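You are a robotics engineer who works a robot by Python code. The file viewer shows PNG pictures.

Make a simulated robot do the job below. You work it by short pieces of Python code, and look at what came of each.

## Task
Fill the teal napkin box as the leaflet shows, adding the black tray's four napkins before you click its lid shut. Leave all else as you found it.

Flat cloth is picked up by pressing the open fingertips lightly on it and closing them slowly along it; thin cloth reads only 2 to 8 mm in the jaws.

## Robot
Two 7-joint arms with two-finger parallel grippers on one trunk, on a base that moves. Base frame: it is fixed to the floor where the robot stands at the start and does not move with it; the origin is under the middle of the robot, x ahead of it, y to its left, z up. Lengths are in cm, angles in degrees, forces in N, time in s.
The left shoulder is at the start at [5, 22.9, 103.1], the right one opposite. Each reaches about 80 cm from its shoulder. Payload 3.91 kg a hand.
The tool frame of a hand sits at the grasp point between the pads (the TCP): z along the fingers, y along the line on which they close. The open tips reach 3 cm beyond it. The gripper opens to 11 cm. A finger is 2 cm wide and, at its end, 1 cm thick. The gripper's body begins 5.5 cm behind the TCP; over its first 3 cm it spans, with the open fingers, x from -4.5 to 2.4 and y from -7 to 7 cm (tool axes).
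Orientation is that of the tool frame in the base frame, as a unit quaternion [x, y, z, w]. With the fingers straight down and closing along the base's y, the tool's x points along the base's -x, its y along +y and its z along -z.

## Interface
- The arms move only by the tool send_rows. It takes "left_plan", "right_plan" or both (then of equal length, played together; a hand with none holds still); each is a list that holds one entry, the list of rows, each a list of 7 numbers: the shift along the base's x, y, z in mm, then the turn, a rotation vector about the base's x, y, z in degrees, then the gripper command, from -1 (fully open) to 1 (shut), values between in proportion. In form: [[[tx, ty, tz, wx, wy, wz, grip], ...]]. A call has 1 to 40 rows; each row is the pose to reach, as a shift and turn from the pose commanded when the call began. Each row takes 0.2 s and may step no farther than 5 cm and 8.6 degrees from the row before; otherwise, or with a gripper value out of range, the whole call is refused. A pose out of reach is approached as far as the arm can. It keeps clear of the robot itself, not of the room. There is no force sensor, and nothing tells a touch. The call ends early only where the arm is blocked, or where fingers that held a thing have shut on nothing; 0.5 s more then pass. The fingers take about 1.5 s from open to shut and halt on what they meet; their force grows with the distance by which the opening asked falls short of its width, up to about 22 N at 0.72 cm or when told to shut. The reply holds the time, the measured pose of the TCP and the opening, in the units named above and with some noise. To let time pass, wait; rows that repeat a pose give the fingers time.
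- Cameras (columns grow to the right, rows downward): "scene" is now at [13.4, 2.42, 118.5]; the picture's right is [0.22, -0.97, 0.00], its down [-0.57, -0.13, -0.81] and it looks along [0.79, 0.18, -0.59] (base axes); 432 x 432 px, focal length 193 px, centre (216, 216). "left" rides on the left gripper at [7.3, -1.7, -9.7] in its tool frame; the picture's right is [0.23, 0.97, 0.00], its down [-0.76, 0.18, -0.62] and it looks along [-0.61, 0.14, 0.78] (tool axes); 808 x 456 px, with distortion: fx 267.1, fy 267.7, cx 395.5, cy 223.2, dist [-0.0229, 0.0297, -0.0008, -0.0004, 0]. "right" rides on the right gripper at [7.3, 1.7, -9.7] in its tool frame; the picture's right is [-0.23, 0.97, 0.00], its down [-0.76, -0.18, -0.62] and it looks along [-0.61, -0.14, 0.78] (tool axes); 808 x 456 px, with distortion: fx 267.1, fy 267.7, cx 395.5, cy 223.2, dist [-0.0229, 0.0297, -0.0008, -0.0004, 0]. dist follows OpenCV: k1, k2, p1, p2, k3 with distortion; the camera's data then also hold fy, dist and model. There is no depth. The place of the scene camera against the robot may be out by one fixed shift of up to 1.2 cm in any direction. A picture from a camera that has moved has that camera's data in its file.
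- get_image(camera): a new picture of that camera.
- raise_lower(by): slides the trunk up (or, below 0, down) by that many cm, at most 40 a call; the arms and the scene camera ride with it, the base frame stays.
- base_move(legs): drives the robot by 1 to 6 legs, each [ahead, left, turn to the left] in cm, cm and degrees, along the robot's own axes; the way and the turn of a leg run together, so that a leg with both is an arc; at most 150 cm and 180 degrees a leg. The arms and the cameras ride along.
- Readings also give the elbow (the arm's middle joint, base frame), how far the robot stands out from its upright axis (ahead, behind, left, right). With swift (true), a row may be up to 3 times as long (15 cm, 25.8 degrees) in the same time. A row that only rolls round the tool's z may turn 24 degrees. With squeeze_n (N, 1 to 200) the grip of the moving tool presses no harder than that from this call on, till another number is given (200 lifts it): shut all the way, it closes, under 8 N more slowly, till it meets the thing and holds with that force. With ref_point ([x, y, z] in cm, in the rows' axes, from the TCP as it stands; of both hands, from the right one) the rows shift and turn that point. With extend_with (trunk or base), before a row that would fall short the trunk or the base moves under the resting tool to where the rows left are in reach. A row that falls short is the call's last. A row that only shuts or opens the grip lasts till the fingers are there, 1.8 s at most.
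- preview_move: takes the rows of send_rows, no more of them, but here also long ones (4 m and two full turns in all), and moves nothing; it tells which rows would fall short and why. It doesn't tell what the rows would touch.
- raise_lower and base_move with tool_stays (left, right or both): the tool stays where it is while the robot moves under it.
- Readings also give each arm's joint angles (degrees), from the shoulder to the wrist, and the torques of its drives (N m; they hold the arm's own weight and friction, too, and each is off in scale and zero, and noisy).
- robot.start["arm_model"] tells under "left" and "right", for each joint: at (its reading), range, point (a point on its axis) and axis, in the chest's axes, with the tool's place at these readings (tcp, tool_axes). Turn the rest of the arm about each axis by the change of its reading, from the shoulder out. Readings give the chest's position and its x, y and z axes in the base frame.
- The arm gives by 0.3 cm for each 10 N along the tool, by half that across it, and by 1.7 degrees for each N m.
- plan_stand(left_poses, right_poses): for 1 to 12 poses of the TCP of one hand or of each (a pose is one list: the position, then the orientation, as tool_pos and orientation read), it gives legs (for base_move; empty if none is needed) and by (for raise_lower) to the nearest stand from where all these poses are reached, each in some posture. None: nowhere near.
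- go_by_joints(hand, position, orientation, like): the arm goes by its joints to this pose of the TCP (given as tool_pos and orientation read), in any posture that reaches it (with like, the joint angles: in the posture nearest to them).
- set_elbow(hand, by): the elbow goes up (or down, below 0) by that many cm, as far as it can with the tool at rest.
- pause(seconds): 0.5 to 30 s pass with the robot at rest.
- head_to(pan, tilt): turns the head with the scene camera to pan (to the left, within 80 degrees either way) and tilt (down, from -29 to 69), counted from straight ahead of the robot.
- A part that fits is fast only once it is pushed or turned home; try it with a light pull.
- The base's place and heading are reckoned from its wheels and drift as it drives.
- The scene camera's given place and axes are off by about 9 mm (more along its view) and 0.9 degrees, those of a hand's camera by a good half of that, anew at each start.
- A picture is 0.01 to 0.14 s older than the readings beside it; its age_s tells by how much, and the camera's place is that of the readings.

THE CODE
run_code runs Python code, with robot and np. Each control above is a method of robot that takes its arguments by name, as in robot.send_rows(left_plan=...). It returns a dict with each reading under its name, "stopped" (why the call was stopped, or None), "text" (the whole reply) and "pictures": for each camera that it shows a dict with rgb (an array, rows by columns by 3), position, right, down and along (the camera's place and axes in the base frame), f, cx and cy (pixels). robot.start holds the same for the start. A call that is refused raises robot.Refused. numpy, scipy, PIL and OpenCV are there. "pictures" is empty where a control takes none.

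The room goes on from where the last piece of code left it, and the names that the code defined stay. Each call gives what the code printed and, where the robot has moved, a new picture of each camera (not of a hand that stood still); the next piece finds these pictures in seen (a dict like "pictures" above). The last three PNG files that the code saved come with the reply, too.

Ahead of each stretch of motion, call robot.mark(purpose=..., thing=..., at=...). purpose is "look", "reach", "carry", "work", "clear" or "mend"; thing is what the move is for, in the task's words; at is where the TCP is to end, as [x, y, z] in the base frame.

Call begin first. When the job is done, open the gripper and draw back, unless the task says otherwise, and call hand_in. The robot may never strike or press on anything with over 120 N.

Request:
begin()

```text
The code runs in /workdir/runs/start0.
time: 0.0
left_tool_pos: [41.43, 35.11, 97.65]
left_orientation: [-0.001, 1.0, 0.0, 0.0]
left_grip_width: 11.01
left_joint angles: [-25.0, 124.8, 30.2, 103.7, 120.5, -83.5, 28.4]
left_joint torques: [9.11, 6.83, 5.27, -3.17, -0.01, 0.02, 0.06]
left_elbow: [14.65, 47.84, 119.28]
right_tool_pos: [41.13, -6.08, 103.18]
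right_orientation: [0.0, 1.0, 0.0, 0.0]
right_grip_width: 10.98
right_joint angles: [105.3, 22.5, -74.0, 94.8, -73.1, 109.9, -102.6]
right_joint torques: [8.87, -0.77, 4.24, -2.15, 0.06, -0.07, -0.06]
right_elbow: [33.15, -33.24, 111.51]
trunk travel left (down, up): [-25.1, 25.2]
robot x, y, heading: [-0.13, -0.1, 0.3]
stands out: [46.1, 29.5, 55.1, 39.4]
chest position: [-0.04, 0.06, 103.17]
chest axes: [[1.0, 0.0, 0.0], [0.0, 1.0, 0.0], [0.0, 0.0, 1.0]]
head pan, tilt: [13.0, 36.1]
at 0 s; pictures: scene, right, left
```

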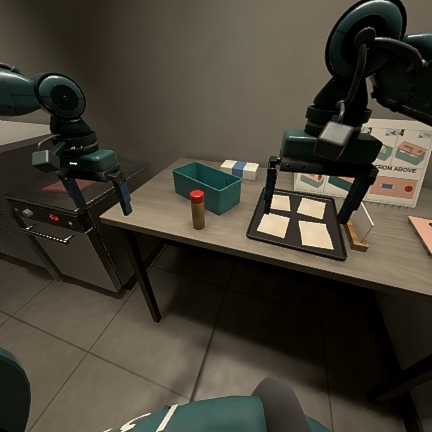

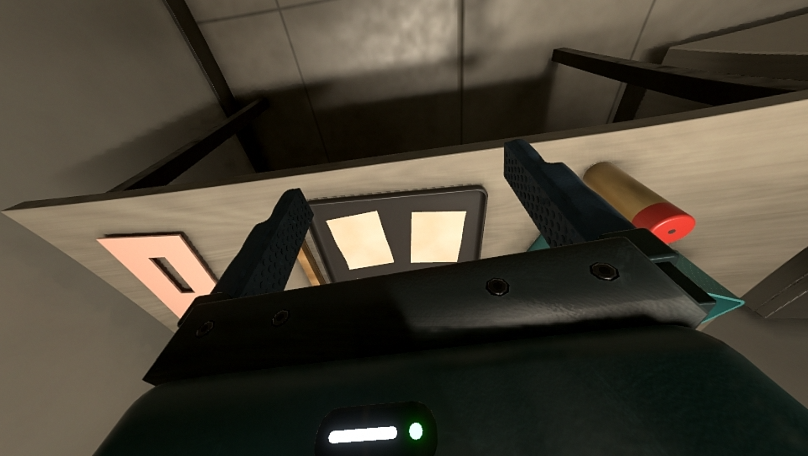

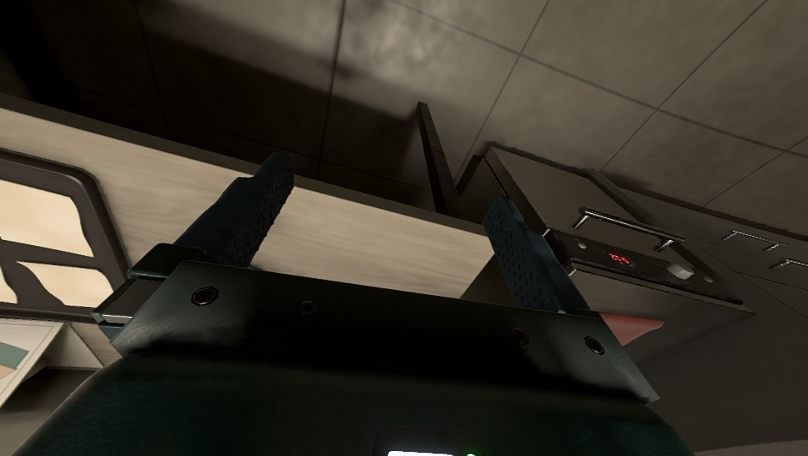

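```python
from PIL import Image
import cv2, os
print(os.getcwd())
print(robot.start.keys())
for k,p in robot.start['pictures'].items():
    print(k,{a:b for a,b in p.items() if a!='rgb'})
print(robot.start['arm_model'])
def save(p,name,box=None,s=3):
    im=Image.fromarray(p['rgb'] if isinstance(p,dict) else p)
    if box: im=im.crop(box)
    im=im.resize((int(im.width*s),int(im.height*s)),Image.LANCZOS); im.save(name)
P0=robot.start['pictures']
save(P0['scene'],'a.png',s=3)
save(P0['scene'],'b.png',(280,100,432,260),7)
save(P0['scene'],'c.png',(150,140,280,250),8)
```

```text
/workdir/runs/start0
dict_keys(['stopped', 'text', 'time', 'left_tool_pos', 'left_orientation', 'left_grip_width', 'left_joint angles', 'left_joint torques', 'left_elbow', 'right_tool_pos', 'right_orientation', 'right_grip_width', 'right_joint angles', 'right_joint torques', 'right_elbow', 'trunk travel left (down, up)', 'robot x, y, heading', 'stands out', 'chest position', 'chest axes', 'head pan, tilt', 'pictures', 'arm_model'])
scene {'position': array([ 13.4 ,   2.42, 118.5 ]), 'right': array([ 0.2249, -0.9744,  0.    ]), 'down': array([-0.5737, -0.1324, -0.8083]), 'along': array([ 0.7876,  0.1818, -0.5888]), 'f': 193.2, 'cx': 216.0, 'cy': 216.0, 'age_s': 0.016}
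right {'position': array([ 33.93,  -4.41, 112.93]), 'right': array([0.2269, 0.974 , 0.0011]), 'down': array([ 0.7615, -0.178 ,  0.6233]), 'along': array([ 0.6073, -0.1406, -0.782 ]), 'f': 267.1, 'cx': 395.5, 'cy': 223.2, 'fy': 267.7, 'dist': array([-0.0229,  0.0297, -0.0008, -0.0004,  0.    ]), 'model': 'radial', 'age_s': 0.02}
left {'position': array([ 34.23,  33.25, 107.54]), 'right': array([-0.2262,  0.9741,  0.0011]), 'down': array([0.762 , 0.1763, 0.623 ]), 'along': array([ 0.6067,  0.1419, -0.7822]), 'f': 267.1, 'cx': 395.5, 'cy': 223.2, 'fy': 267.7, 'dist': array([-0.0229,  0.0297, -0.0008, -0.0004,  0.    ]), 'model': 'radial', 'age_s': 0.044}
{'left': {'at': [-24.95, 124.77, 30.17, 103.67, 120.52, -83.51, 28.4], 'range': [[-66.0, 170.0], [-23.0, 147.0], [-147.0, 147.0], [2.0, 144.0], [-164.0, 164.0], [-115.0, 115.0], [-172.0, 172.0]], 'point': [[5.0, 16.46, 0.0], [5.0, 22.9, 0.0], [7.24, 30.54, 4.81], [14.37, 47.79, 16.05], [23.69, 44.71, 15.97], [41.51, 35.07, 13.67], [41.51, 35.07, 8.17]], 'axis': [[0.0, -1.0, 0.0], [0.9066, 0.0, -0.4219], [-0.2406, -0.8214, -0.5171], [0.1561, 0.493, -0.8559], [-0.874, 0.4727, 0.1129], [-0.4758, -0.8796, -0.0001], [-0.0002, 0.0, 1.0]], 'slides': [False, False, False, False, False, False, False], 'tcp': [41.52, 35.07, -5.33], 'tool_axes': [[-1.0, 0.0001, -0.0002], [0.0001, 1.0, 0.0], [0.0002, 0.0, -1.0]]}, 'right': {'at': [105.3, 22.5, -74.0, 94.84, -73.1, 109.9, -102.62], 'range': [[-66.0, 170.0], [-23.0, 147.0], [-147.0, 147.0], [2.0, 144.0], [-164.0, 164.0], [-115.0, 115.0], [-172.0, 172.0]], 'point': [[5.0, -16.46, 0.0], [5.0, -22.9, 0.0], [13.29, -26.46, 2.27], [33.19, -32.99, 8.28], [36.99, -24.8, 12.1], [41.19, -6.09, 19.06], [41.19, -6.08, 13.56]], 'axis': [[0.0, -1.0, 0.0], [0.2638, 0.0, -0.9646], [0.8911, -0.3827, 0.2437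], [-0.3553, -0.2547, 0.8994], [0.206, 0.9172, 0.3411], [-0.9757, 0.2192, -0.0002], [0.0003, 0.0007, -1.0]], 'slides': [False, False, False, False, False, False, False], 'tcp': [41.2, -6.07, 0.06], 'tool_axes': [[-1.0, 0.0008, -0.0003], [0.0008, 1.0, 0.0007], [0.0003, 0.0007, -1.0]]}}
at 0 s; pictures: a.png, b.png, c.png
```

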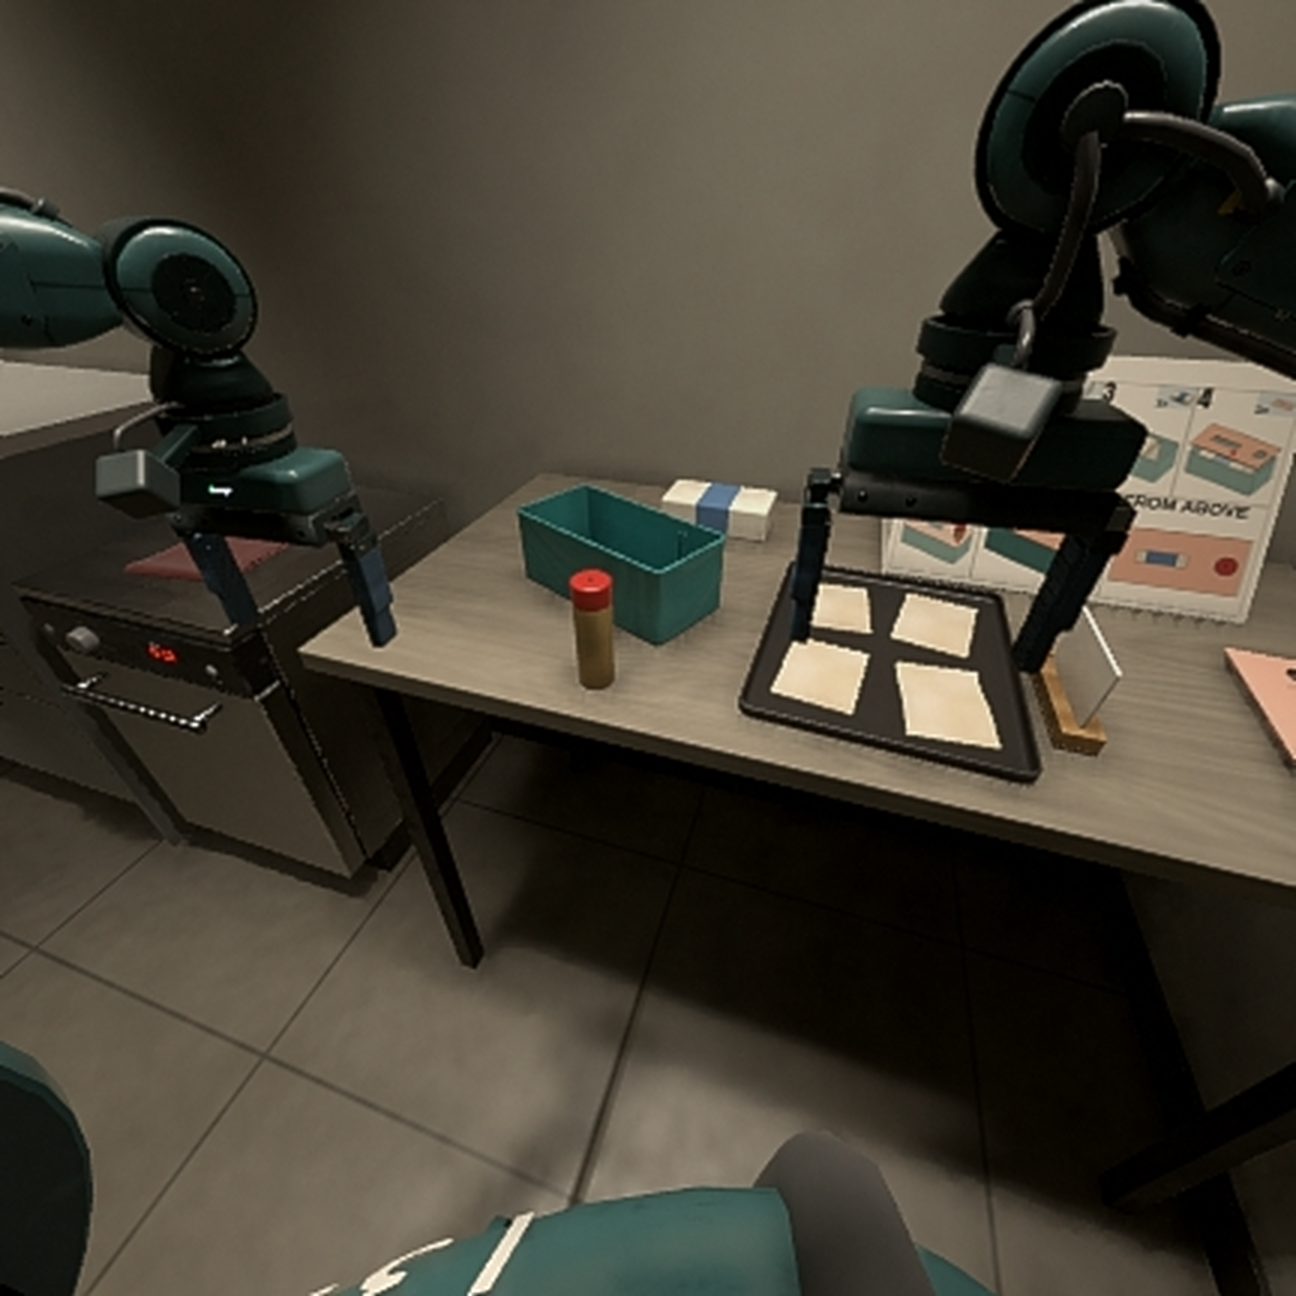

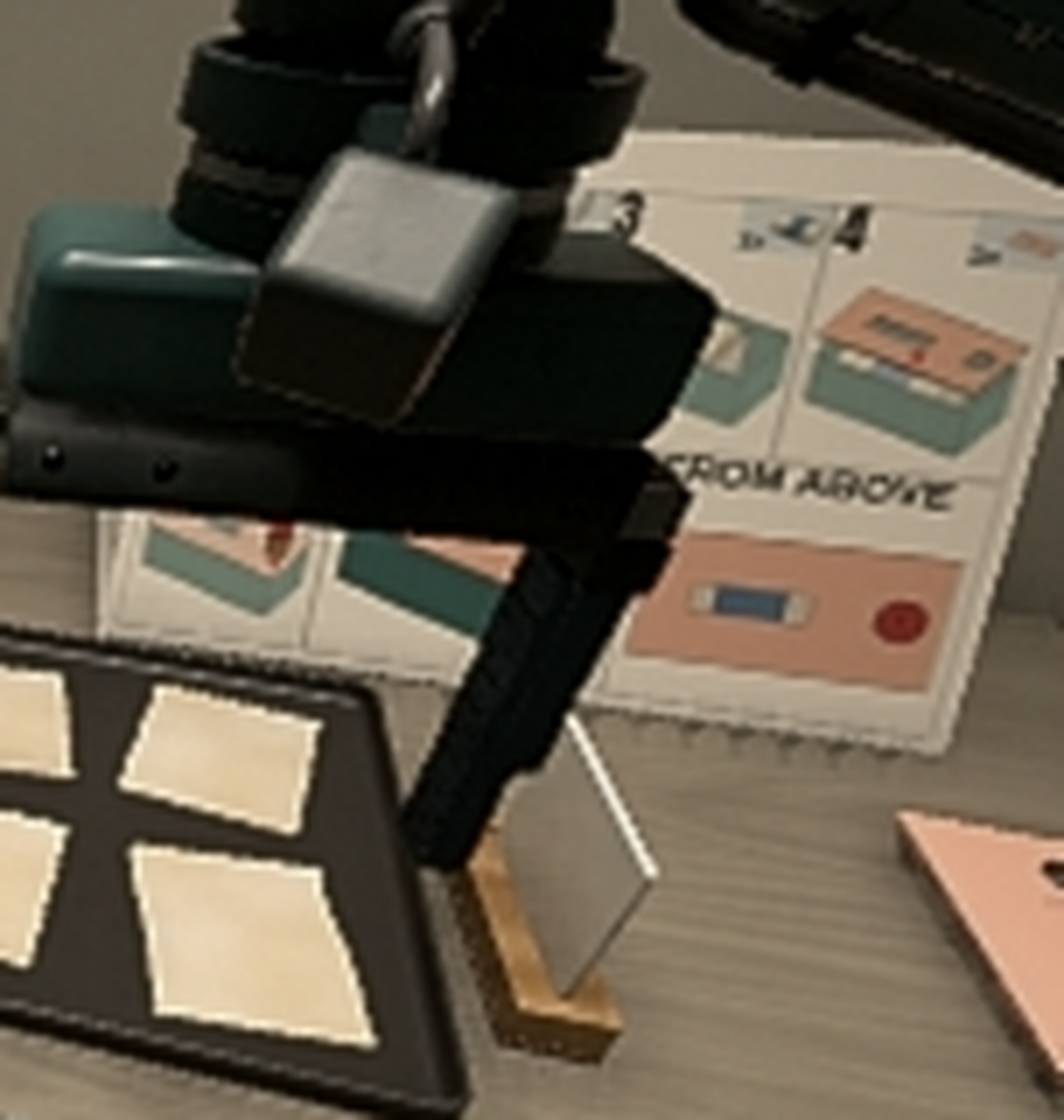

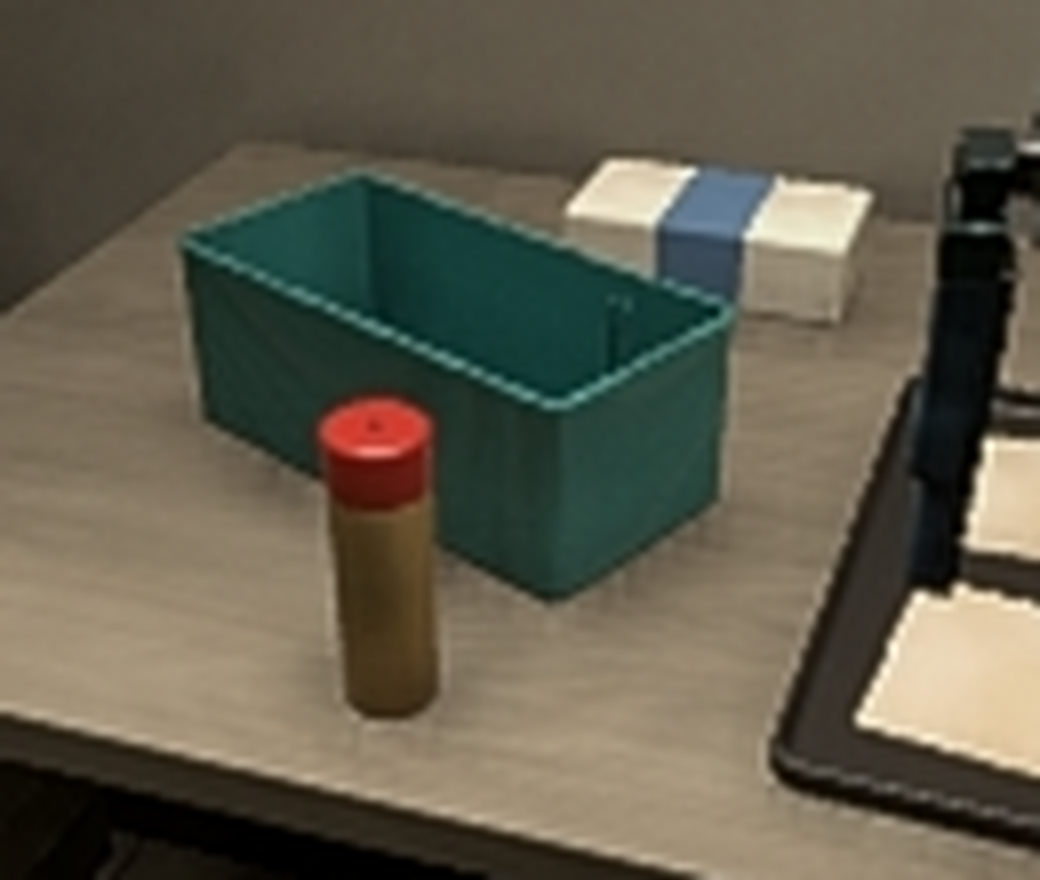

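```python
from scipy.spatial.transform import Rotation as R
np.set_printoptions(precision=2,suppress=True)
def ray(p,u,v):
    if 'dist' in p:
        K=np.array([[p['f'],0,p['cx']],[0,p['fy'],p['cy']],[0,0,1]])
        x,y=cv2.undistortPointsIter(np.array([[[u,v]]],float),K,np.array(p['dist']),None,None,(3,100,1e-9))[0,0]
    else:
        x=(u-p['cx'])/p['f'];y=(v-p['cy'])/p['f']
    d=np.array(p['along'])+x*np.array(p['right'])+y*np.array(p['down'])
    return np.array(p['position'],float),d/np.linalg.norm(d)
def onz(p,u,v,z):
    o,d=ray(p,u,v);return o+d*(z-o[2])/d[2]
def tri(*obs):
    A=np.zeros((3,3));b=np.zeros(3);rs=[]
    for p,u,v in obs:
        o,d=ray(p,u,v);M=np.eye(3)-np.outer(d,d);A+=M;b+=M@o;rs.append((o,M))
    X=np.linalg.solve(A,b);return X,[round(float(np.linalg.norm(M@(X-o))),2) for o,M in rs]
def proj(p,X):
    X=np.atleast_2d(X)-p['position'];c=np.stack([X@p['right'],X@p['down'],X@p['along']],1)
    if 'dist' in p:
        K=np.array([[p['f'],0,p['cx']],[0,p['fy'],p['cy']],[0,0,1]])
        return cv2.projectPoints(c,np.zeros(3),np.zeros(3),K,np.array(p['dist']))[0][:,0]
    return c[:,:2]/c[:,2:]*p['f']+[p['cx'],p['cy']]
S=P0['scene'];Rr=P0['right'];L=P0['left']
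print(tri((S,771/3,692/3),(Rr,466,211)))
print(tri((S,853/3,713/3),(Rr,412,212)))
print(tri((S,907/3,734/3),(Rr,377,211)))
print(tri((S,1001/3,748/3),(Rr,326,221)))
print('cap',tri((S,591/3,579/3),(Rr,672,231)))
print('table corner',tri((S,299/3,650/3),(L,497,240)))
save(Rr,'a.png',(0,100,500,350),3)
```

```text
(array([58.46,  0.43, 81.5 ]), [0.01, 0.01])
(array([56.53, -7.17, 81.98]), [0.04, 0.04])
(array([ 55.98, -12.2 ,  80.89]), [0.12, 0.12])
(array([ 55.85, -20.11,  81.08]), [0.18, 0.18])
cap (array([55.96, 17.41, 93.41]), [0.05, 0.05])
table corner (array([55.85, 52.91, 79.63]), [0.23, 0.23])
at 0 s; pictures: a.png
```

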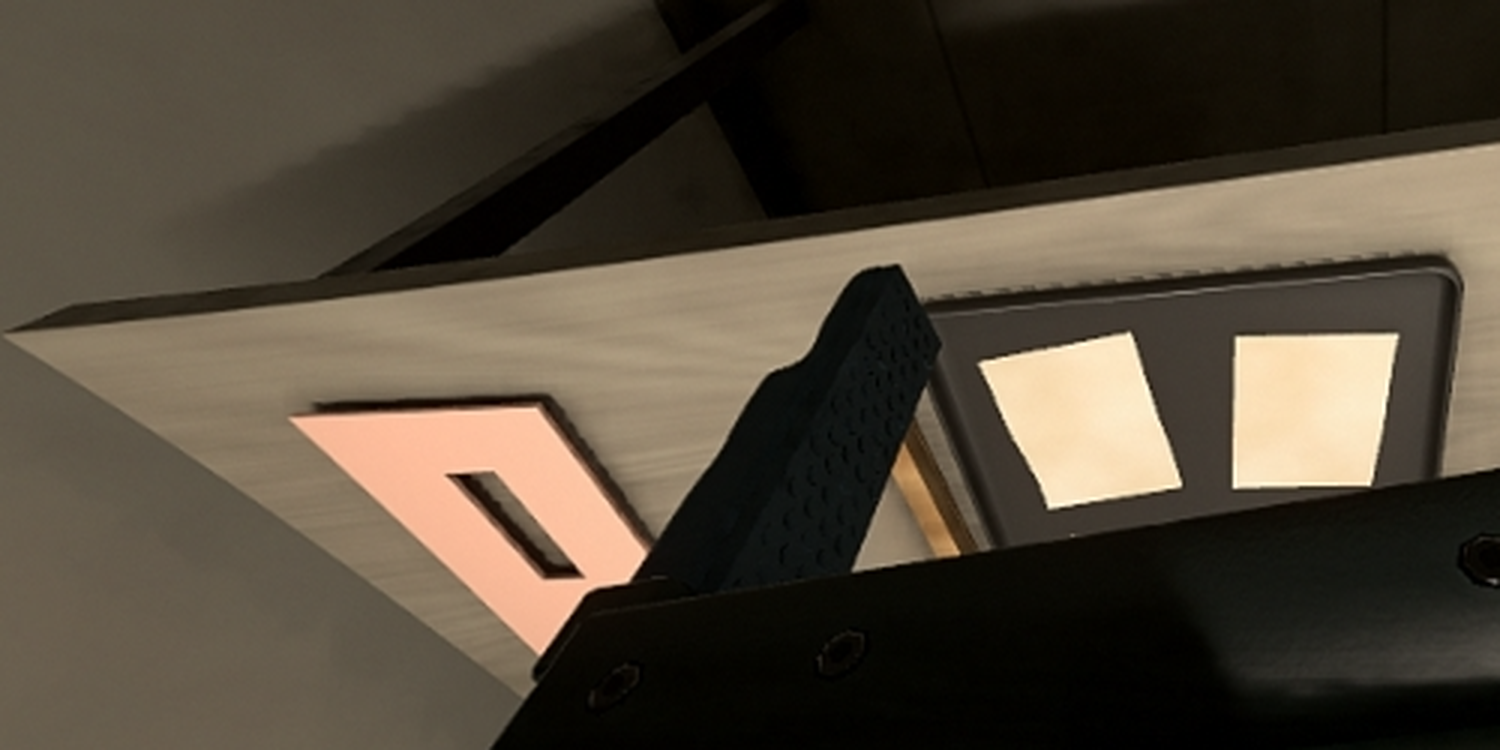

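```python
def s3(u,v,z): return onz(S,u/3,v/3,z)
zt=80
for n,(u,v) in dict(tableFL=(299,650),tableBL=(540,474),tableFR=(1296,888),box_near=(657,646),box_left=(527,577),box_right=(720,607),shaker=(597,680),pack_r=(765,540),trayFL=(738,712),trayFR=(1040,782),trayBR=(1003,592),trayBL=(790,566),standFL=(1055,748),standFR=(1098,756),leafL=(884,575),leafR=(1245,623),lid=(1225,650)).items():
    print(n,s3(u,v,zt))
for z in (88,89,90,91,92):
    print(z,[s3(u,v,z) for u,v in [(658,572),(518,510),(585,484),(726,537)]])
print([onz(Rr,u/3,100+v/3,81.5) for u,v in [(290,417),(538,407),(445,476),(493,471),(583,576),(543,578)]])
print([onz(Rr,u/3,100+v/3,80) for u,v in [(5,333),(1500,145)]])
for z in (88,89,90,91,92):
    print(z,[s3(u,v,z) for u,v in [(1121,675),(1084,606)]])
print([s3(1110,356,z) for z in (100,105,110)])
```

```text
tableFL [55.71 52.41 80.  ]
tableBL [115.5   47.26  80.  ]
tableFR [ 46.81 -37.7   80.  ]
box_near [65.5 13.4 80. ]
box_left [77.14 33.98 80.  ]
box_right [75.4  7.5 80. ]
shaker [58.14 18.24 80.  ]
pack_r [95.98  3.28 80.  ]
trayFL [56.51  3.32 80.  ]
trayFR [ 53.46 -22.79  80.  ]
trayBR [ 87.34 -27.9   80.  ]
trayBL [88.37 -0.68 80.  ]
standFL [ 58.15 -25.35  80.  ]
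standFR [ 57.93 -28.79  80.  ]
leafL [ 88.62 -13.26  80.  ]
leafR [ 85.96 -54.3   80.  ]
lid [ 79.1  -48.91  80.  ]
88 [array([68.15, 13.94, 88.  ]), array([80.64, 35.65, 88.  ]), array([91.79, 29.96, 88.  ]), array([78.6 ,  7.76, 88.  ])]
89 [array([66.36, 13.56, 89.  ]), array([78.43, 34.56, 89.  ]), array([89.22, 29.06, 89.  ]), array([76.46,  7.59, 89.  ])]
90 [array([64.56, 13.18, 90.  ]), array([76.23, 33.47, 90.  ]), array([86.65, 28.16, 90.  ]), array([74.32,  7.41, 90.  ])]
91 [array([62.77, 12.81, 91.  ]), array([74.02, 32.38, 91.  ]), array([84.08, 27.25, 91.  ]), array([72.18,  7.24, 91.  ])]
92 [array([60.97, 12.43, 92.  ]), array([71.82, 31.3 , 92.  ]), array([81.51, 26.35, 92.  ]), array([70.05,  7.06, 92.  ])]
[array([ 50.88, -55.88,  81.5 ]), array([ 53.09, -43.55,  81.5 ]), array([ 56.33, -52.1 ,  81.5 ]), array([ 56.6 , -49.31,  81.5 ]), array([ 65.9 , -50.98,  81.5 ]), array([ 65.49, -53.51,  81.5 ])]
[array([ 44.6 , -64.62,  80.  ]), array([50.55,  5.64, 80.  ])]
88 [array([ 59.38, -27.74,  88.  ]), array([ 70.83, -28.73,  88.  ])]
89 [array([ 57.87, -26.76,  89.  ]), array([ 68.94, -27.71,  89.  ])]
90 [array([ 56.37, -25.77,  90.  ]), array([ 67.06, -26.69,  90.  ])]
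91 [array([ 54.86, -24.78,  91.  ]), array([ 65.18, -25.67,  91.  ])]
92 [array([ 53.35, -23.79,  92.  ]), array([ 63.3 , -24.65,  92.  ])]
[array([141.35, -51.39, 100.  ]), array([106.77, -36.85, 105.  ]), array([ 72.19, -22.31, 110.  ])]
at 0 s; pictures: none, as the robot has not moved
```

```python
from scipy.spatial.transform import Slerp
last=dict(robot.start)
cmd={h:[np.array(last[h+'_tool_pos'],float),R.from_quat(last[h+'_orientation']),-1.0] for h in('left','right')}
def show(r,hs=('left','right')):
    global last
    last=r
    print('t',r.get('time'),'stopped',r.get('stopped'))
    for h in hs:
        if h+'_tool_pos' in r:
            Rm=R.from_quat(r[h+'_orientation']).as_matrix()
            print(h,r[h+'_tool_pos'],'y',np.round(Rm[:,1],3).tolist(),'z',np.round(Rm[:,2],3).tolist(),'w',r[h+'_grip_width'],'q',r[h+'_joint angles'],'tq',r[h+'_joint torques'],'elb',r[h+'_elbow'])
DOWN=R.from_quat([0,1,0,0])
def ori(yaw,pitch=0,roll=0):
    # pitch>0: fingers lean ahead (along yaw direction); roll about that direction
    return R.from_euler('z',yaw,degrees=True)*R.from_euler('x',roll,degrees=True)*R.from_euler('y',-pitch,degrees=True)*DOWN
def g_of(w): return float(np.clip(1-2*w/11,-1,1))
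def mkrows(h,wps,v=3.5,w=7.0,n=None,smooth=0):
    # wps: list of (pos,rot,grip); eased timing along the polyline
    p0,r0,g0=cmd[h]
    ps=[p0];rs=[r0];gs=[g0]
    for p,r,g in wps:
        ps.append(ps[-1] if p is None else np.array(p,float));rs.append(rs[-1] if r is None else r);gs.append(gs[-1] if g is None else g)
    seg=[max(np.linalg.norm(ps[i+1]-ps[i])/v,np.degrees((rs[i+1]*rs[i].inv()).magnitude())/w,1e-3) for i in range(len(wps))]
    T=np.concatenate([[0],np.cumsum(seg)])
    if n is None: n=max(1,int(np.ceil(T[-1]+(2 if T[-1]>1 else 0))))
    wt=np.ones(n)
    if n>=4: wt[0]=wt[-1]=0.33;wt[1]=wt[-2]=0.67
    ts=np.minimum(np.cumsum(wt)/wt.sum()*T[-1],T[-1])
    sl=Slerp(T,R.concatenate(rs));ps=np.array(ps)
    PP=np.array([[np.interp(t,T,ps[:,k]) for k in range(3)] for t in ts])
    for _ in range(smooth):
        Q=np.vstack([p0,PP]);PP[:-1]=0.25*Q[:-2]+0.5*Q[1:-1]+0.25*Q[2:]
    rows=[[*map(float,(PP[i]-p0)*10),*map(float,np.degrees((sl(t)*r0.inv()).as_rotvec())),float(np.interp(t,T,gs))] for i,t in enumerate(ts)]
    return rows,[ps[-1].copy(),rs[-1],gs[-1]]
def sync(h,r=None):
    r=r or last
    cmd[h][0]=np.array(r[h+'_tool_pos'],float);cmd[h][1]=R.from_quat(r[h+'_orientation'])
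def go(h,wps,v=3.5,w=7.0,n=None,smooth=0,**kw):
    rows,end=mkrows(h,wps,v,w,n,smooth)
    r=robot.send_rows(**{h+'_plan':[rows]},**kw);cmd[h]=end;show(r,(h,))
    if r['stopped']: print(r['text']);sync(h,r)
    return r
def prev(h,wps,**k):
    rows,end=mkrows(h,wps,**k)
    r=robot.preview_move(**{h+'_plan':[rows]});print(r['text']);return r
prev('right',[([38,-40,103],ori(-5),None)])
robot.mark(purpose='look',thing='leaflet',at=[38,-40,103])
r=go('right',[([38,-40,103],ori(-5),None)])
print(r['text'],r['pictures'].keys())
ims=[robot.get_image(camera='scene') for _ in range(6)]
print(ims[0].keys(),ims[-1]['text'])
S1=dict(ims[0]['pictures']['scene']);S1['rgb']=np.mean([i['pictures']['scene']['rgb'] for i in ims],0).astype(np.uint8)
save(S1,'b.png',(280,100,432,260),8)
```

```text
every row is in reach
t 2.9 stopped None
right [38.12, -39.93, 102.88] y [0.084, 0.996, -0.002] z [-0.0, -0.002, -1.0] w 10.98 q [121.6, 73.8, -92.6, 101.5, -74.9, 115.2, -144.4] tq [5.79, -4.46, 4.1, -1.83, -0.01, 0.06, 0.01] elb [14.1, -52.45, 108.57]
time: 2.9
left_tool_pos: [41.43, 35.11, 97.63]
left_orientation: [-0.001, 1.0, 0.0, 0.0]
left_grip_width: 11.01
left_joint angles: [-25.0, 124.7, 30.1, 103.8, 120.4, -83.4, 28.4]
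left_joint torques: [8.74, 6.61, 5.26, -3.24, 0.0, -0.01, 0.0]
left_elbow: [14.65, 47.84, 119.28]
right_tool_pos: [38.12, -39.93, 102.88]
right_orientation: [0.042, 0.999, -0.001, 0.0]
right_grip_width: 10.98
right_joint angles: [121.6, 73.8, -92.6, 101.5, -74.9, 115.2, -144.4]
right_joint torques: [5.79, -4.46, 4.1, -1.83, -0.01, 0.06, 0.01]
right_elbow: [14.1, -52.45, 108.57]
right joints allow a turn about the tool's z of: [310.0, -20.0]
trunk travel left (down, up): [-25.1, 25.2]
robot x, y, heading: [-0.13, -0.1, 0.3]
stands out: [46.1, 29.5, 55.2, 58.1]
chest position: [0.07, -0.04, 103.31]
chest axes: [[1.0, 0.0, -0.0001], [0.0, 1.0, 0.0], [0.0001, 0.0, 1.0]]
head pan, tilt: [13.0, 36.1] dict_keys([])
dict_keys(['stopped', 'text', 'taken', 'pictures']) taken
at 3 s; pictures: scene, right, b.png
```

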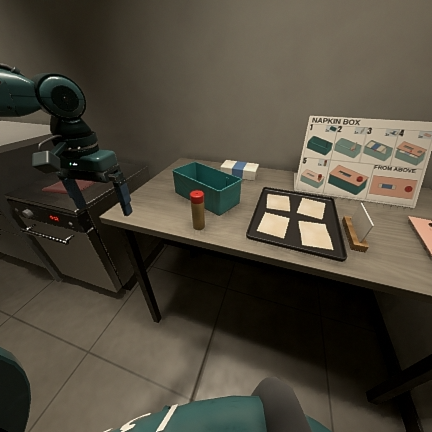

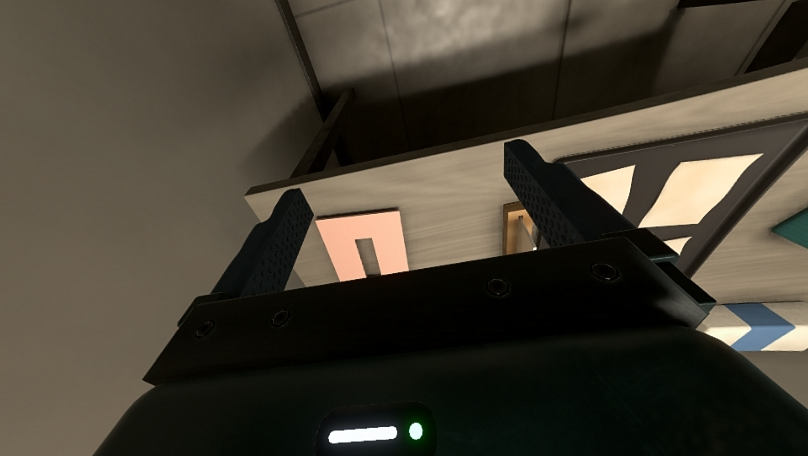

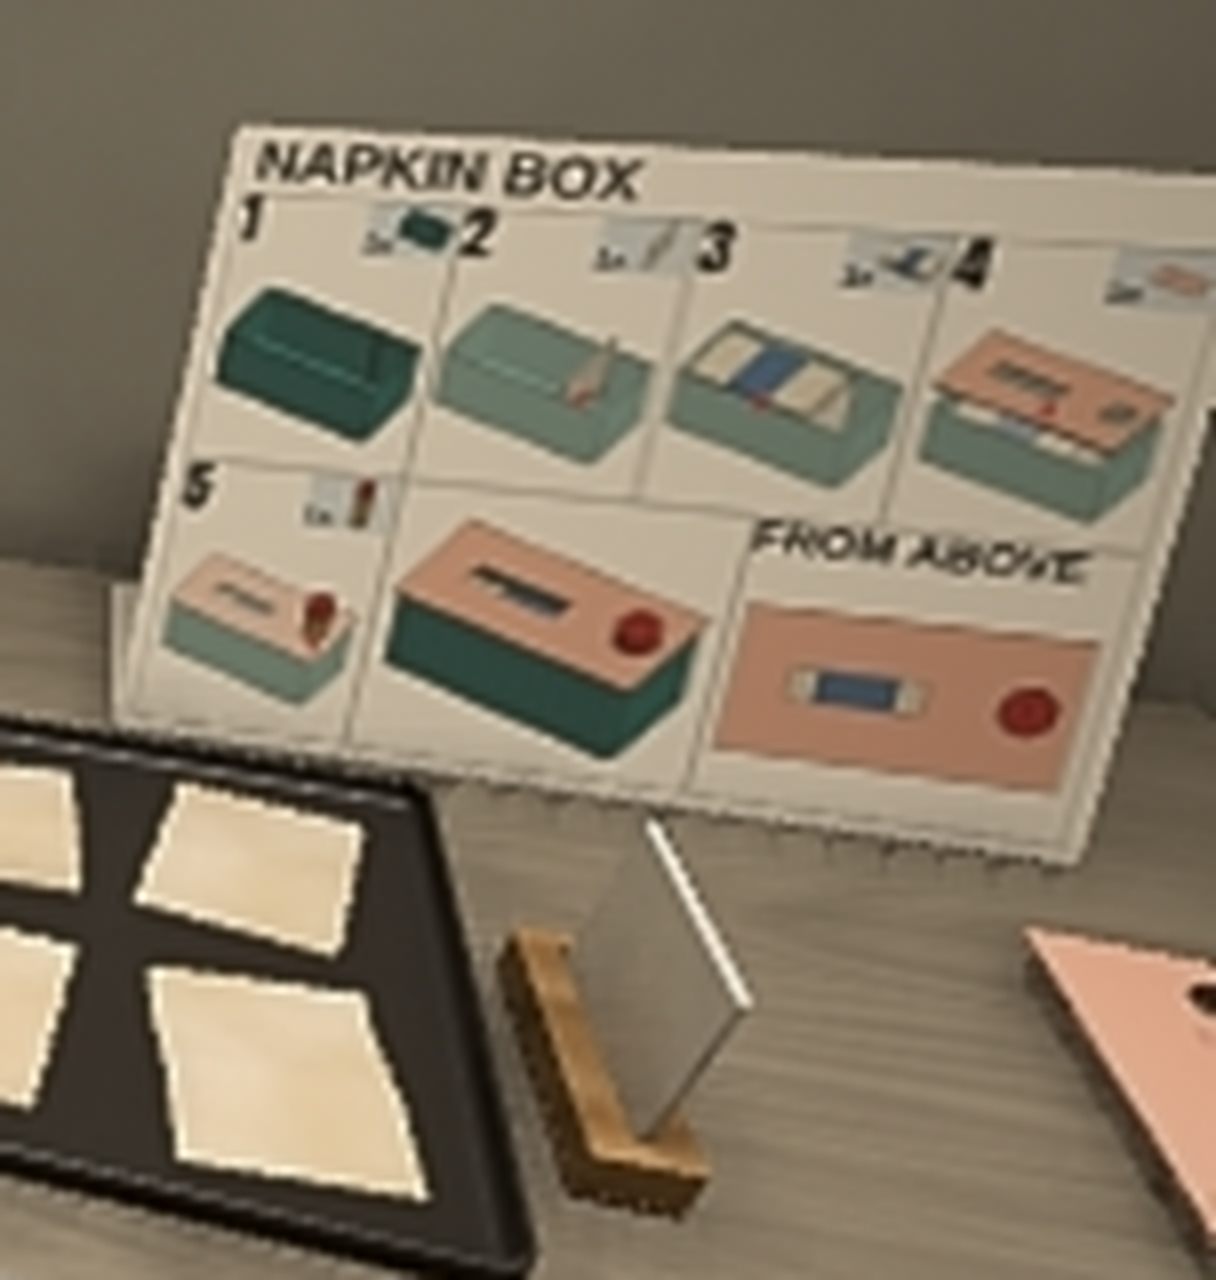

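```python
def snap(c,n=4):
    ims=[robot.get_image(camera=c)['pictures'][c] for _ in range(n)]
    p=dict(ims[-1]);p['rgb']=np.mean([i['rgb'] for i in ims],0).round().astype(np.uint8)
    for k in('position','right','down','along'): p[k]=np.mean([i[k] for i in ims],0)
    return p
R1=snap('right')
print('wall',onz(R1,287,0,0),onz(R1,330,108,0), 'table corner',onz(R1,245,197,80),onz(R1,808,66,80))
save(R1,'a.png',(660,180,808,380),6)
save(R1,'b.png',(300,170,560,300),5)
save(S1,'c.png',(160,145,270,235),10)
q=lambda *a:list(map(float,ori(*a).as_quat()))
print(robot.plan_stand(left_poses=[[100,12,84]+q(-5),[78,24,86]+q(-30),[57,18,90]+q(-30)],right_poses=[[64,-27,89]+q(-5),[73,15,89]+q(-30),[78,24,92]+q(0),[62,-50,84]+q(-10)]))
print(robot.plan_stand(left_poses=[[78,24,86]+q(-30),[57,18,90]+q(-30)],right_poses=[[64,-27,89]+q(-5),[73,15,89]+q(-30),[78,24,92]+q(0),[62,-50,84]+q(-10)]))
```

```text
wall [ 18.4  -70.31   0.  ] [ 52.36 -72.15   0.  ] table corner [ 44.46 -65.04  80.  ] [49.48 -0.3  80.  ]
{'stopped': None, 'text': 'legs: None\nby: None', 'legs': None, 'by': None, 'pictures': {}}
{'stopped': None, 'text': 'legs: [[30.0, 15.0, 0.0]]\nby: 0.0', 'legs': [[30.0, 15.0, 0.0]], 'by': 0.0, 'pictures': {}}
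at 3 s; pictures: scene, a.png, b.png, c.png
```

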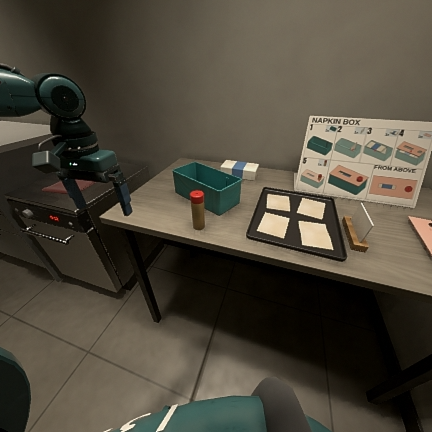

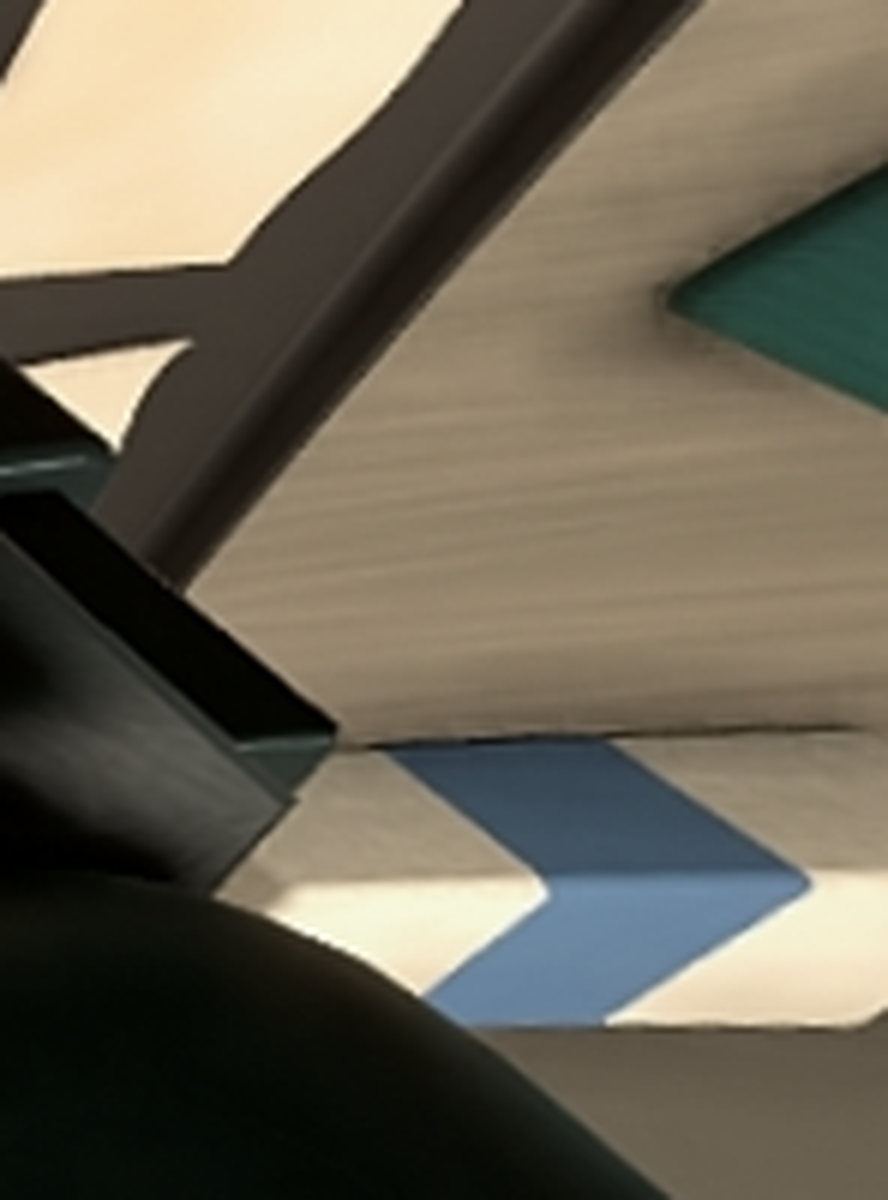

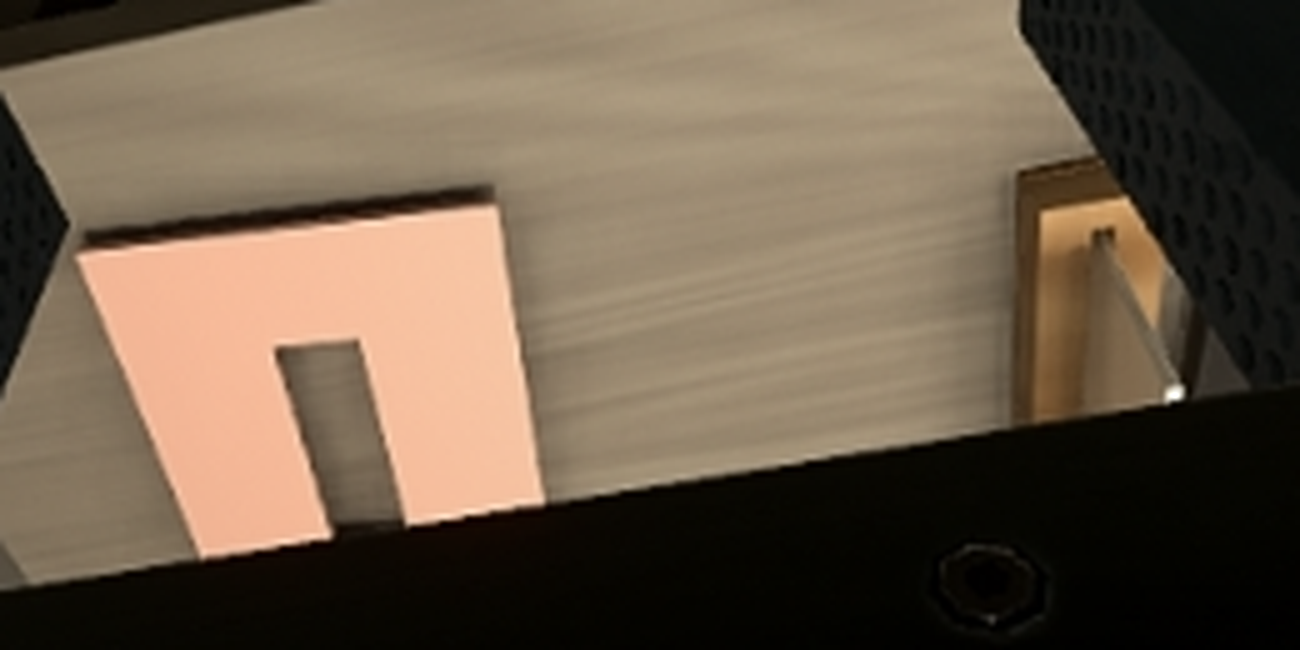

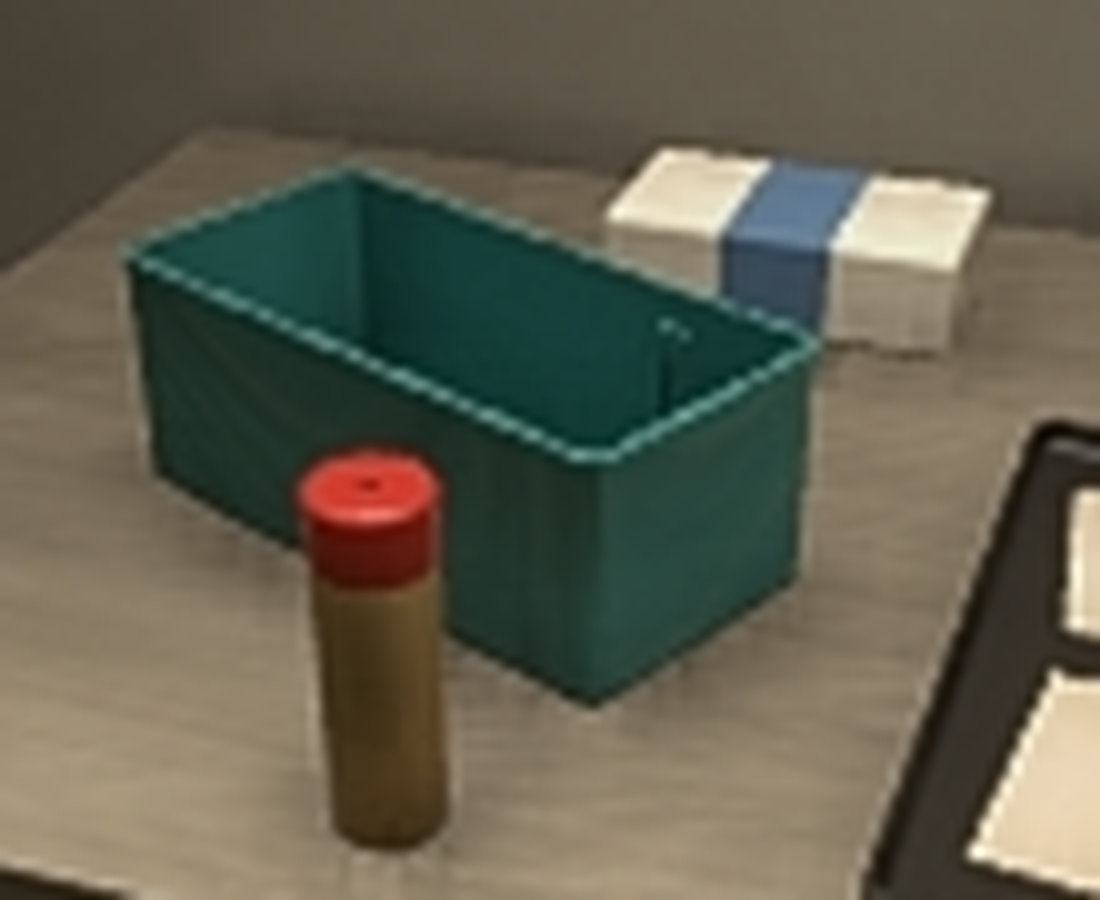

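```python
a=lambda u,v:(R1,660+u/6,180+v/6); b=lambda u,v:(R1,300+u/5,170+v/5); c=lambda u,v:(S1,160+u/10,145+v/10); d=lambda u,v:(Rr,u/3,100+v/3); e=lambda u,v:(S1,280+u/8,100+v/8)
print('band R front top',tri(a(546,880),c(830,252)))
print('band L front top',tri(a(810,876),c(721,238)))
print('band L back top',tri(a(604,1025),c(776,158)))
print('band R bottom',tri(a(380,746),c(822,342)))
print('box corner',tri(a(666,305),c(797,580)))
print('lid FL',tri(b(498,205),d(538,407)),'FR',tri(b(75,256),d(290,417)))
print('slot',tri(b(274,347),d(445,476)),tri(b(360,339),d(493,471)))
print('div top',tri(b(1175,386),e(745,1005)))
print('table corner',tri((R1,245,197),d(5,333)))
print('napkin',tri((R1,763,153),(Rr,466,211),(S,771/3,692/3)))
AM=robot.start['arm_model']
def fk(h,q):
    m=AM[h];Rm=np.eye(3);t=np.zeros(3);pts=[]
    for i in range(7):
        ax=Rm@np.array(m['axis'][i]);p=Rm@np.array(m['point'][i])+t;pts.append(p)
        Ri=R.from_rotvec(ax/np.linalg.norm(ax)*np.radians(q[i]-m['at'][i])).as_matrix()
        Rm=Ri@Rm;t=Ri@(t-p)+p
    return Rm@np.array(m['tcp'])+t,Rm@np.array(m['tool_axes']).T,np.array(pts)
from scipy.optimize import least_squares
def ik(h,pos,rot,chest,head=0,q0=None):
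    Rc=R.from_euler('z',head,degrees=True);p=Rc.inv().apply(np.array(pos,float)-chest);Rt=Rc.inv()*rot
    rg=np.array(AM[h]['range']);q0=np.clip(q0 if q0 is not None else last[h+'_joint angles'],rg[:,0]+1,rg[:,1]-1)
    mid=rg.mean(1);hw=(rg[:,1]-rg[:,0])/2
    def f(q):
        x,Rm,_=fk(h,q);return np.r_[x-p,np.degrees((R.from_matrix(Rm)*Rt.inv()).as_rotvec())*.5,0.1*((q-mid)/hw)**3]
    s=least_squares(f,q0,bounds=(rg[:,0],rg[:,1]));return s.x,np.linalg.norm(s.fun[:6]),Rc.apply(fk(h,s.x)[2][3])+chest
qq=np.array(AM['left']['at']);
for e4 in (2,5,10,20,30):
    qq[3]=e4;pts=fk('left',qq)[2];print(e4,np.linalg.norm(pts[5]-pts[1]))
```

```text
band R front top (array([94.23,  8.94, 85.05]), [0.07, 0.07])
band L front top (array([94.36, 13.79, 85.22]), [0.09, 0.09])
band L back top (array([102.71,  12.54,  85.83]), [0.03, 0.03])
band R bottom (array([94.11,  8.94, 80.78]), [0.03, 0.03])
box corner (array([74.15,  7.49, 80.59]), [0.02, 0.02])
lid FL (array([ 53.33, -44.24,  80.86]), [0.13, 0.13]) FR (array([ 51.23, -57.11,  80.7 ]), [0.07, 0.07])
slot (array([ 56.5 , -52.75,  80.94]), [0.19, 0.19]) (array([ 56.86, -49.95,  80.99]), [0.09, 0.09])
div top (array([ 59.44, -27.8 ,  87.73]), [0.1, 0.1])
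table corner (array([ 44.71, -65.47,  79.51]), [0.05, 0.05])
napkin (array([58.91,  0.44, 80.87]), [0.25, 0.1, 0.2])
2 61.060123489991454
5 61.11586095944326
10 61.11569612448016
20 60.7666694702233
30 59.95529768667283
at 3 s; pictures: none, as the robot has not moved
```

```python
print('oven floor',s3(355,880,0),s3(180,845,0),s3(0,775,0),'leg',s3(472,965,0), 'rleg',s3(1115,1195,0))
for z in (60,70,80,90): print(z,s3(250,638,z),s3(18,590,z),s3(0,437,z))
poses=dict(div=([64,-28,89],-185,8),divbox=([73,15,90],-211,8),divup=([73,15,101],-211,8),pack=([99,11,85],-95,8),packup=([96,13,97],-95,8),packbox=([78,24,87],-121,8),nNL=([62,-4,83.5],-95,20),nNR=([60,-16,83.5],-95,20),nNLup=([64,0,99],-95,20),nFR=([77,-18,83.5],-95,20),lid=([70,-53,83.5],-100,20),lidbox=([74,17,93],-211,20),tube=([57,18,92],-120,20))
for bx,by,hd in [(28,15,25),(29,20,22),(29,12,28)]:
    print(bx,by,hd)
    for n,(p,y,dz) in poses.items():
        qv,err,el=ik('right',p,ori(y),np.array([bx,by,103.2+dz]),hd,q0=[90,50,-70,90,-70,90,0])
        print('  ',n,np.round(qv),round(err,2),np.round(el))
```

```text
oven floor [71.1  83.13  0.  ] [ 69.8  129.16   0.  ] [ 76.9  194.61   0.  ] leg [60.02 49.01  0.  ] rleg [ 50.87 -61.43   0.  ]
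60 [78.84 89.24 60.  ] [ 82.57 146.87  60.  ] [161.37 264.47  60.  ]
70 [67.65 74.4  70.  ] [ 70.75 122.18  70.  ] [136.07 219.67  70.  ]
80 [56.47 59.56 80.  ] [58.92 97.49 80.  ] [110.78 174.88  80.  ]
90 [45.28 44.72 90.  ] [47.1  72.79 90.  ] [ 85.49 130.08  90.  ]
28 15 25
   div [ 51. 133. -83. 123. -79.  58.  18.] 0.0 [ 39. -32. 124.]
   divbox [  95.   50. -100.  115.  -90.   83.  121.] 0.0 [ 71. -15. 113.]
   divup [ 115.   48. -104.  113.  -73.   89.  118.] 0.0 [ 70. -15. 120.]
   pack [ 84.  29. -93.  37. -88.  82. -51.] 0.0 [ 73.  -4. 108.]
   packup [ 100.   33. -101.   52.  -80.   90.  -42.] 0.0 [ 73.  -6. 115.]
   packbox [  91.   31. -101.   91.  -89.   80.   26.] 0.0 [ 73.  -5. 111.]
   nNL [  16.   81.  -64.  132. -132.   64.   -2.] 0.0 [ 57. -30. 117.]
   nNR [  14.  102.  -78.  129. -132.   36.   -9.] 0.0 [ 55. -32. 128.]
   nNLup [  60.   84.  -73.  144. -102.   85.   -0.] 0.0 [ 59. -30. 121.]
   nFR [ 16.  88. -54.  98. -99.  53. -48.] 0.0 [ 57. -31. 121.]
   lid [ -11.   81.  -53.   26.  -31.   58. -133.] 0.0 [ 55. -31. 117.]
   lidbox [  79.   44.  -97.  107. -102.   78.  120.] 0.0 [ 72. -12. 118.]
   tube [  79.   34. -107.  131. -113.   79.   66.] 0.0 [ 73.  -7. 117.]
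29 20 22
   div [ 49. 131. -83. 115. -74.  57.   8.] 0.0 [ 38. -27. 124.]
   divbox [ 94.  55. -99. 120. -91.  84. 118.] 0.0 [ 69. -15. 112.]
   divup [ 115.   54. -103.  117.  -73.   90.  115.] 0.0 [ 68. -15. 119.]
   pack [ 84.  33. -94.  43. -88.  82. -52.] 0.0 [ 73.  -3. 108.]
   packup [ 101.   37. -102.   58.  -80.   90.  -43.] 0.0 [ 72.  -6. 116.]
   packbox [  91.   36. -101.   98.  -91.   80.   25.] 0.0 [ 73.  -5. 111.]
   nNL [   8.   87.  -59.  131. -131.   57.   -8.] 0.0 [ 55. -27. 120.]
   nNR [  14.  105.  -80.  124. -126.   30.  -20.] 0.0 [ 53. -28. 129.]
   nNLup [  53.   93.  -68.  144. -101.   80.  -11.] 0.22 [ 55. -28. 124.]
   nFR [ 14.  89. -53.  94. -95.  52. -57.] 0.0 [ 55. -27. 121.]
   lid [  14.   74.  -85.    8.  -21.   65. -141.] 2.31 [ 56. -25. 113.]
   lidbox [  77.   50.  -96.  112. -104.   79.  117.] 0.0 [ 70. -12. 118.]
   tube [  75.   41. -106.  137. -117.   81.   62.] 0.0 [ 71.  -8. 116.]
29 12 28
   div [ 51. 138. -86. 129. -81.  55.  22.] 0.0 [ 40. -33. 125.]
   divbox [  95.   48. -101.  116.  -90.   82.  126.] 0.0 [ 74. -15. 113.]
   divup [ 116.   47. -104.  114.  -72.   88.  123.] 0.0 [ 72. -15. 121.]
   pack [ 84.  33. -94.  45. -88.  82. -45.] 0.0 [ 75.  -7. 108.]
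   packup [ 101.   36. -102.   58.  -80.   90.  -36.] 0.0 [ 75.  -8. 116.]
   packbox [  91.   31. -101.   91.  -89.   80.   29.] 0.0 [ 75.  -5. 111.]
   nNL [  17.   79.  -67.  134. -136.   66.    6.] 0.0 [ 61. -31. 116.]
   nNR [  16.  101.  -83.  133. -141.   39.    2.] 0.0 [ 58. -33. 127.]
   nNLup [  96.   80. -112.  144. -101.   81.    8.] 1.12 [ 65. -29. 123.]
   nFR [  10.   91.  -52.  104. -101.   49.  -39.] 0.0 [ 60. -33. 122.]
   lid [  -6.   92.  -83.   47.   -2.   45. -141.] 0.0 [ 59. -33. 122.]
   lidbox [  79.   43.  -97.  108. -102.   79.  125.] 0.0 [ 74. -12. 118.]
   tube [  80.   30. -108.  129. -112.   79.   71.] 0.0 [ 75.  -5. 118.]
at 3 s; pictures: none, as the robot has not moved
```

```python
robot.mark(purpose='reach',thing='divider',at=[60,-28,103])
r=robot.base_move(legs=[[22,12,0]]);show(r);print(r['robot x, y, heading'],r['stands out'])
r=robot.head_to(pan=-30,tilt=42);show(r);sync('left');sync('right')
S2=snap('scene');R2=snap('right');L2=snap('left')
save(S2,'a.png',s=3)
```

```text
t 4.9 stopped None
left [62.88, 46.58, 97.75] y [0.006, 1.0, 0.0] z [0.0, 0.0, -1.0] w 11.01 q [-25.0, 124.7, 30.1, 103.8, 120.4, -83.4, 28.4] tq [9.28, 6.82, 4.76, -3.06, 0.01, -0.02, 0.0] elb [35.68, 59.43, 119.03]
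right [59.14, -28.35, 102.84] y [0.092, 0.996, -0.002] z [0.002, -0.002, -1.0] w 10.98 q [121.6, 73.8, -92.6, 101.5, -75.0, 115.2, -144.3] tq [5.79, -4.11, 4.09, -1.63, 0.03, -0.02, -0.05] elb [34.94, -40.45, 108.67]
[21.11, 11.99, -0.5] [46.2, 29.5, 55.2, 58.1]
t 6.4 stopped None
left [62.92, 46.61, 97.77] y [0.006, 1.0, 0.0] z [0.0, 0.0, -1.0] w 11.01 q [-25.0, 124.7, 30.1, 103.8, 120.4, -83.4, 28.4] tq [9.11, 6.9, 5.08, -3.02, 0.02, 0.0, -0.01] elb [35.89, 59.35, 119.2]
right [59.18, -28.33, 102.84] y [0.092, 0.996, -0.002] z [0.002, -0.002, -1.0] w 10.98 q [121.6, 73.8, -92.6, 101.5, -75.0, 115.2, -144.2] tq [5.61, -4.62, 3.94, -1.5, 0.08, -0.08, -0.1] elb [35.2, -40.4, 108.7]
at 6 s; pictures: scene, right, left, a.png
```

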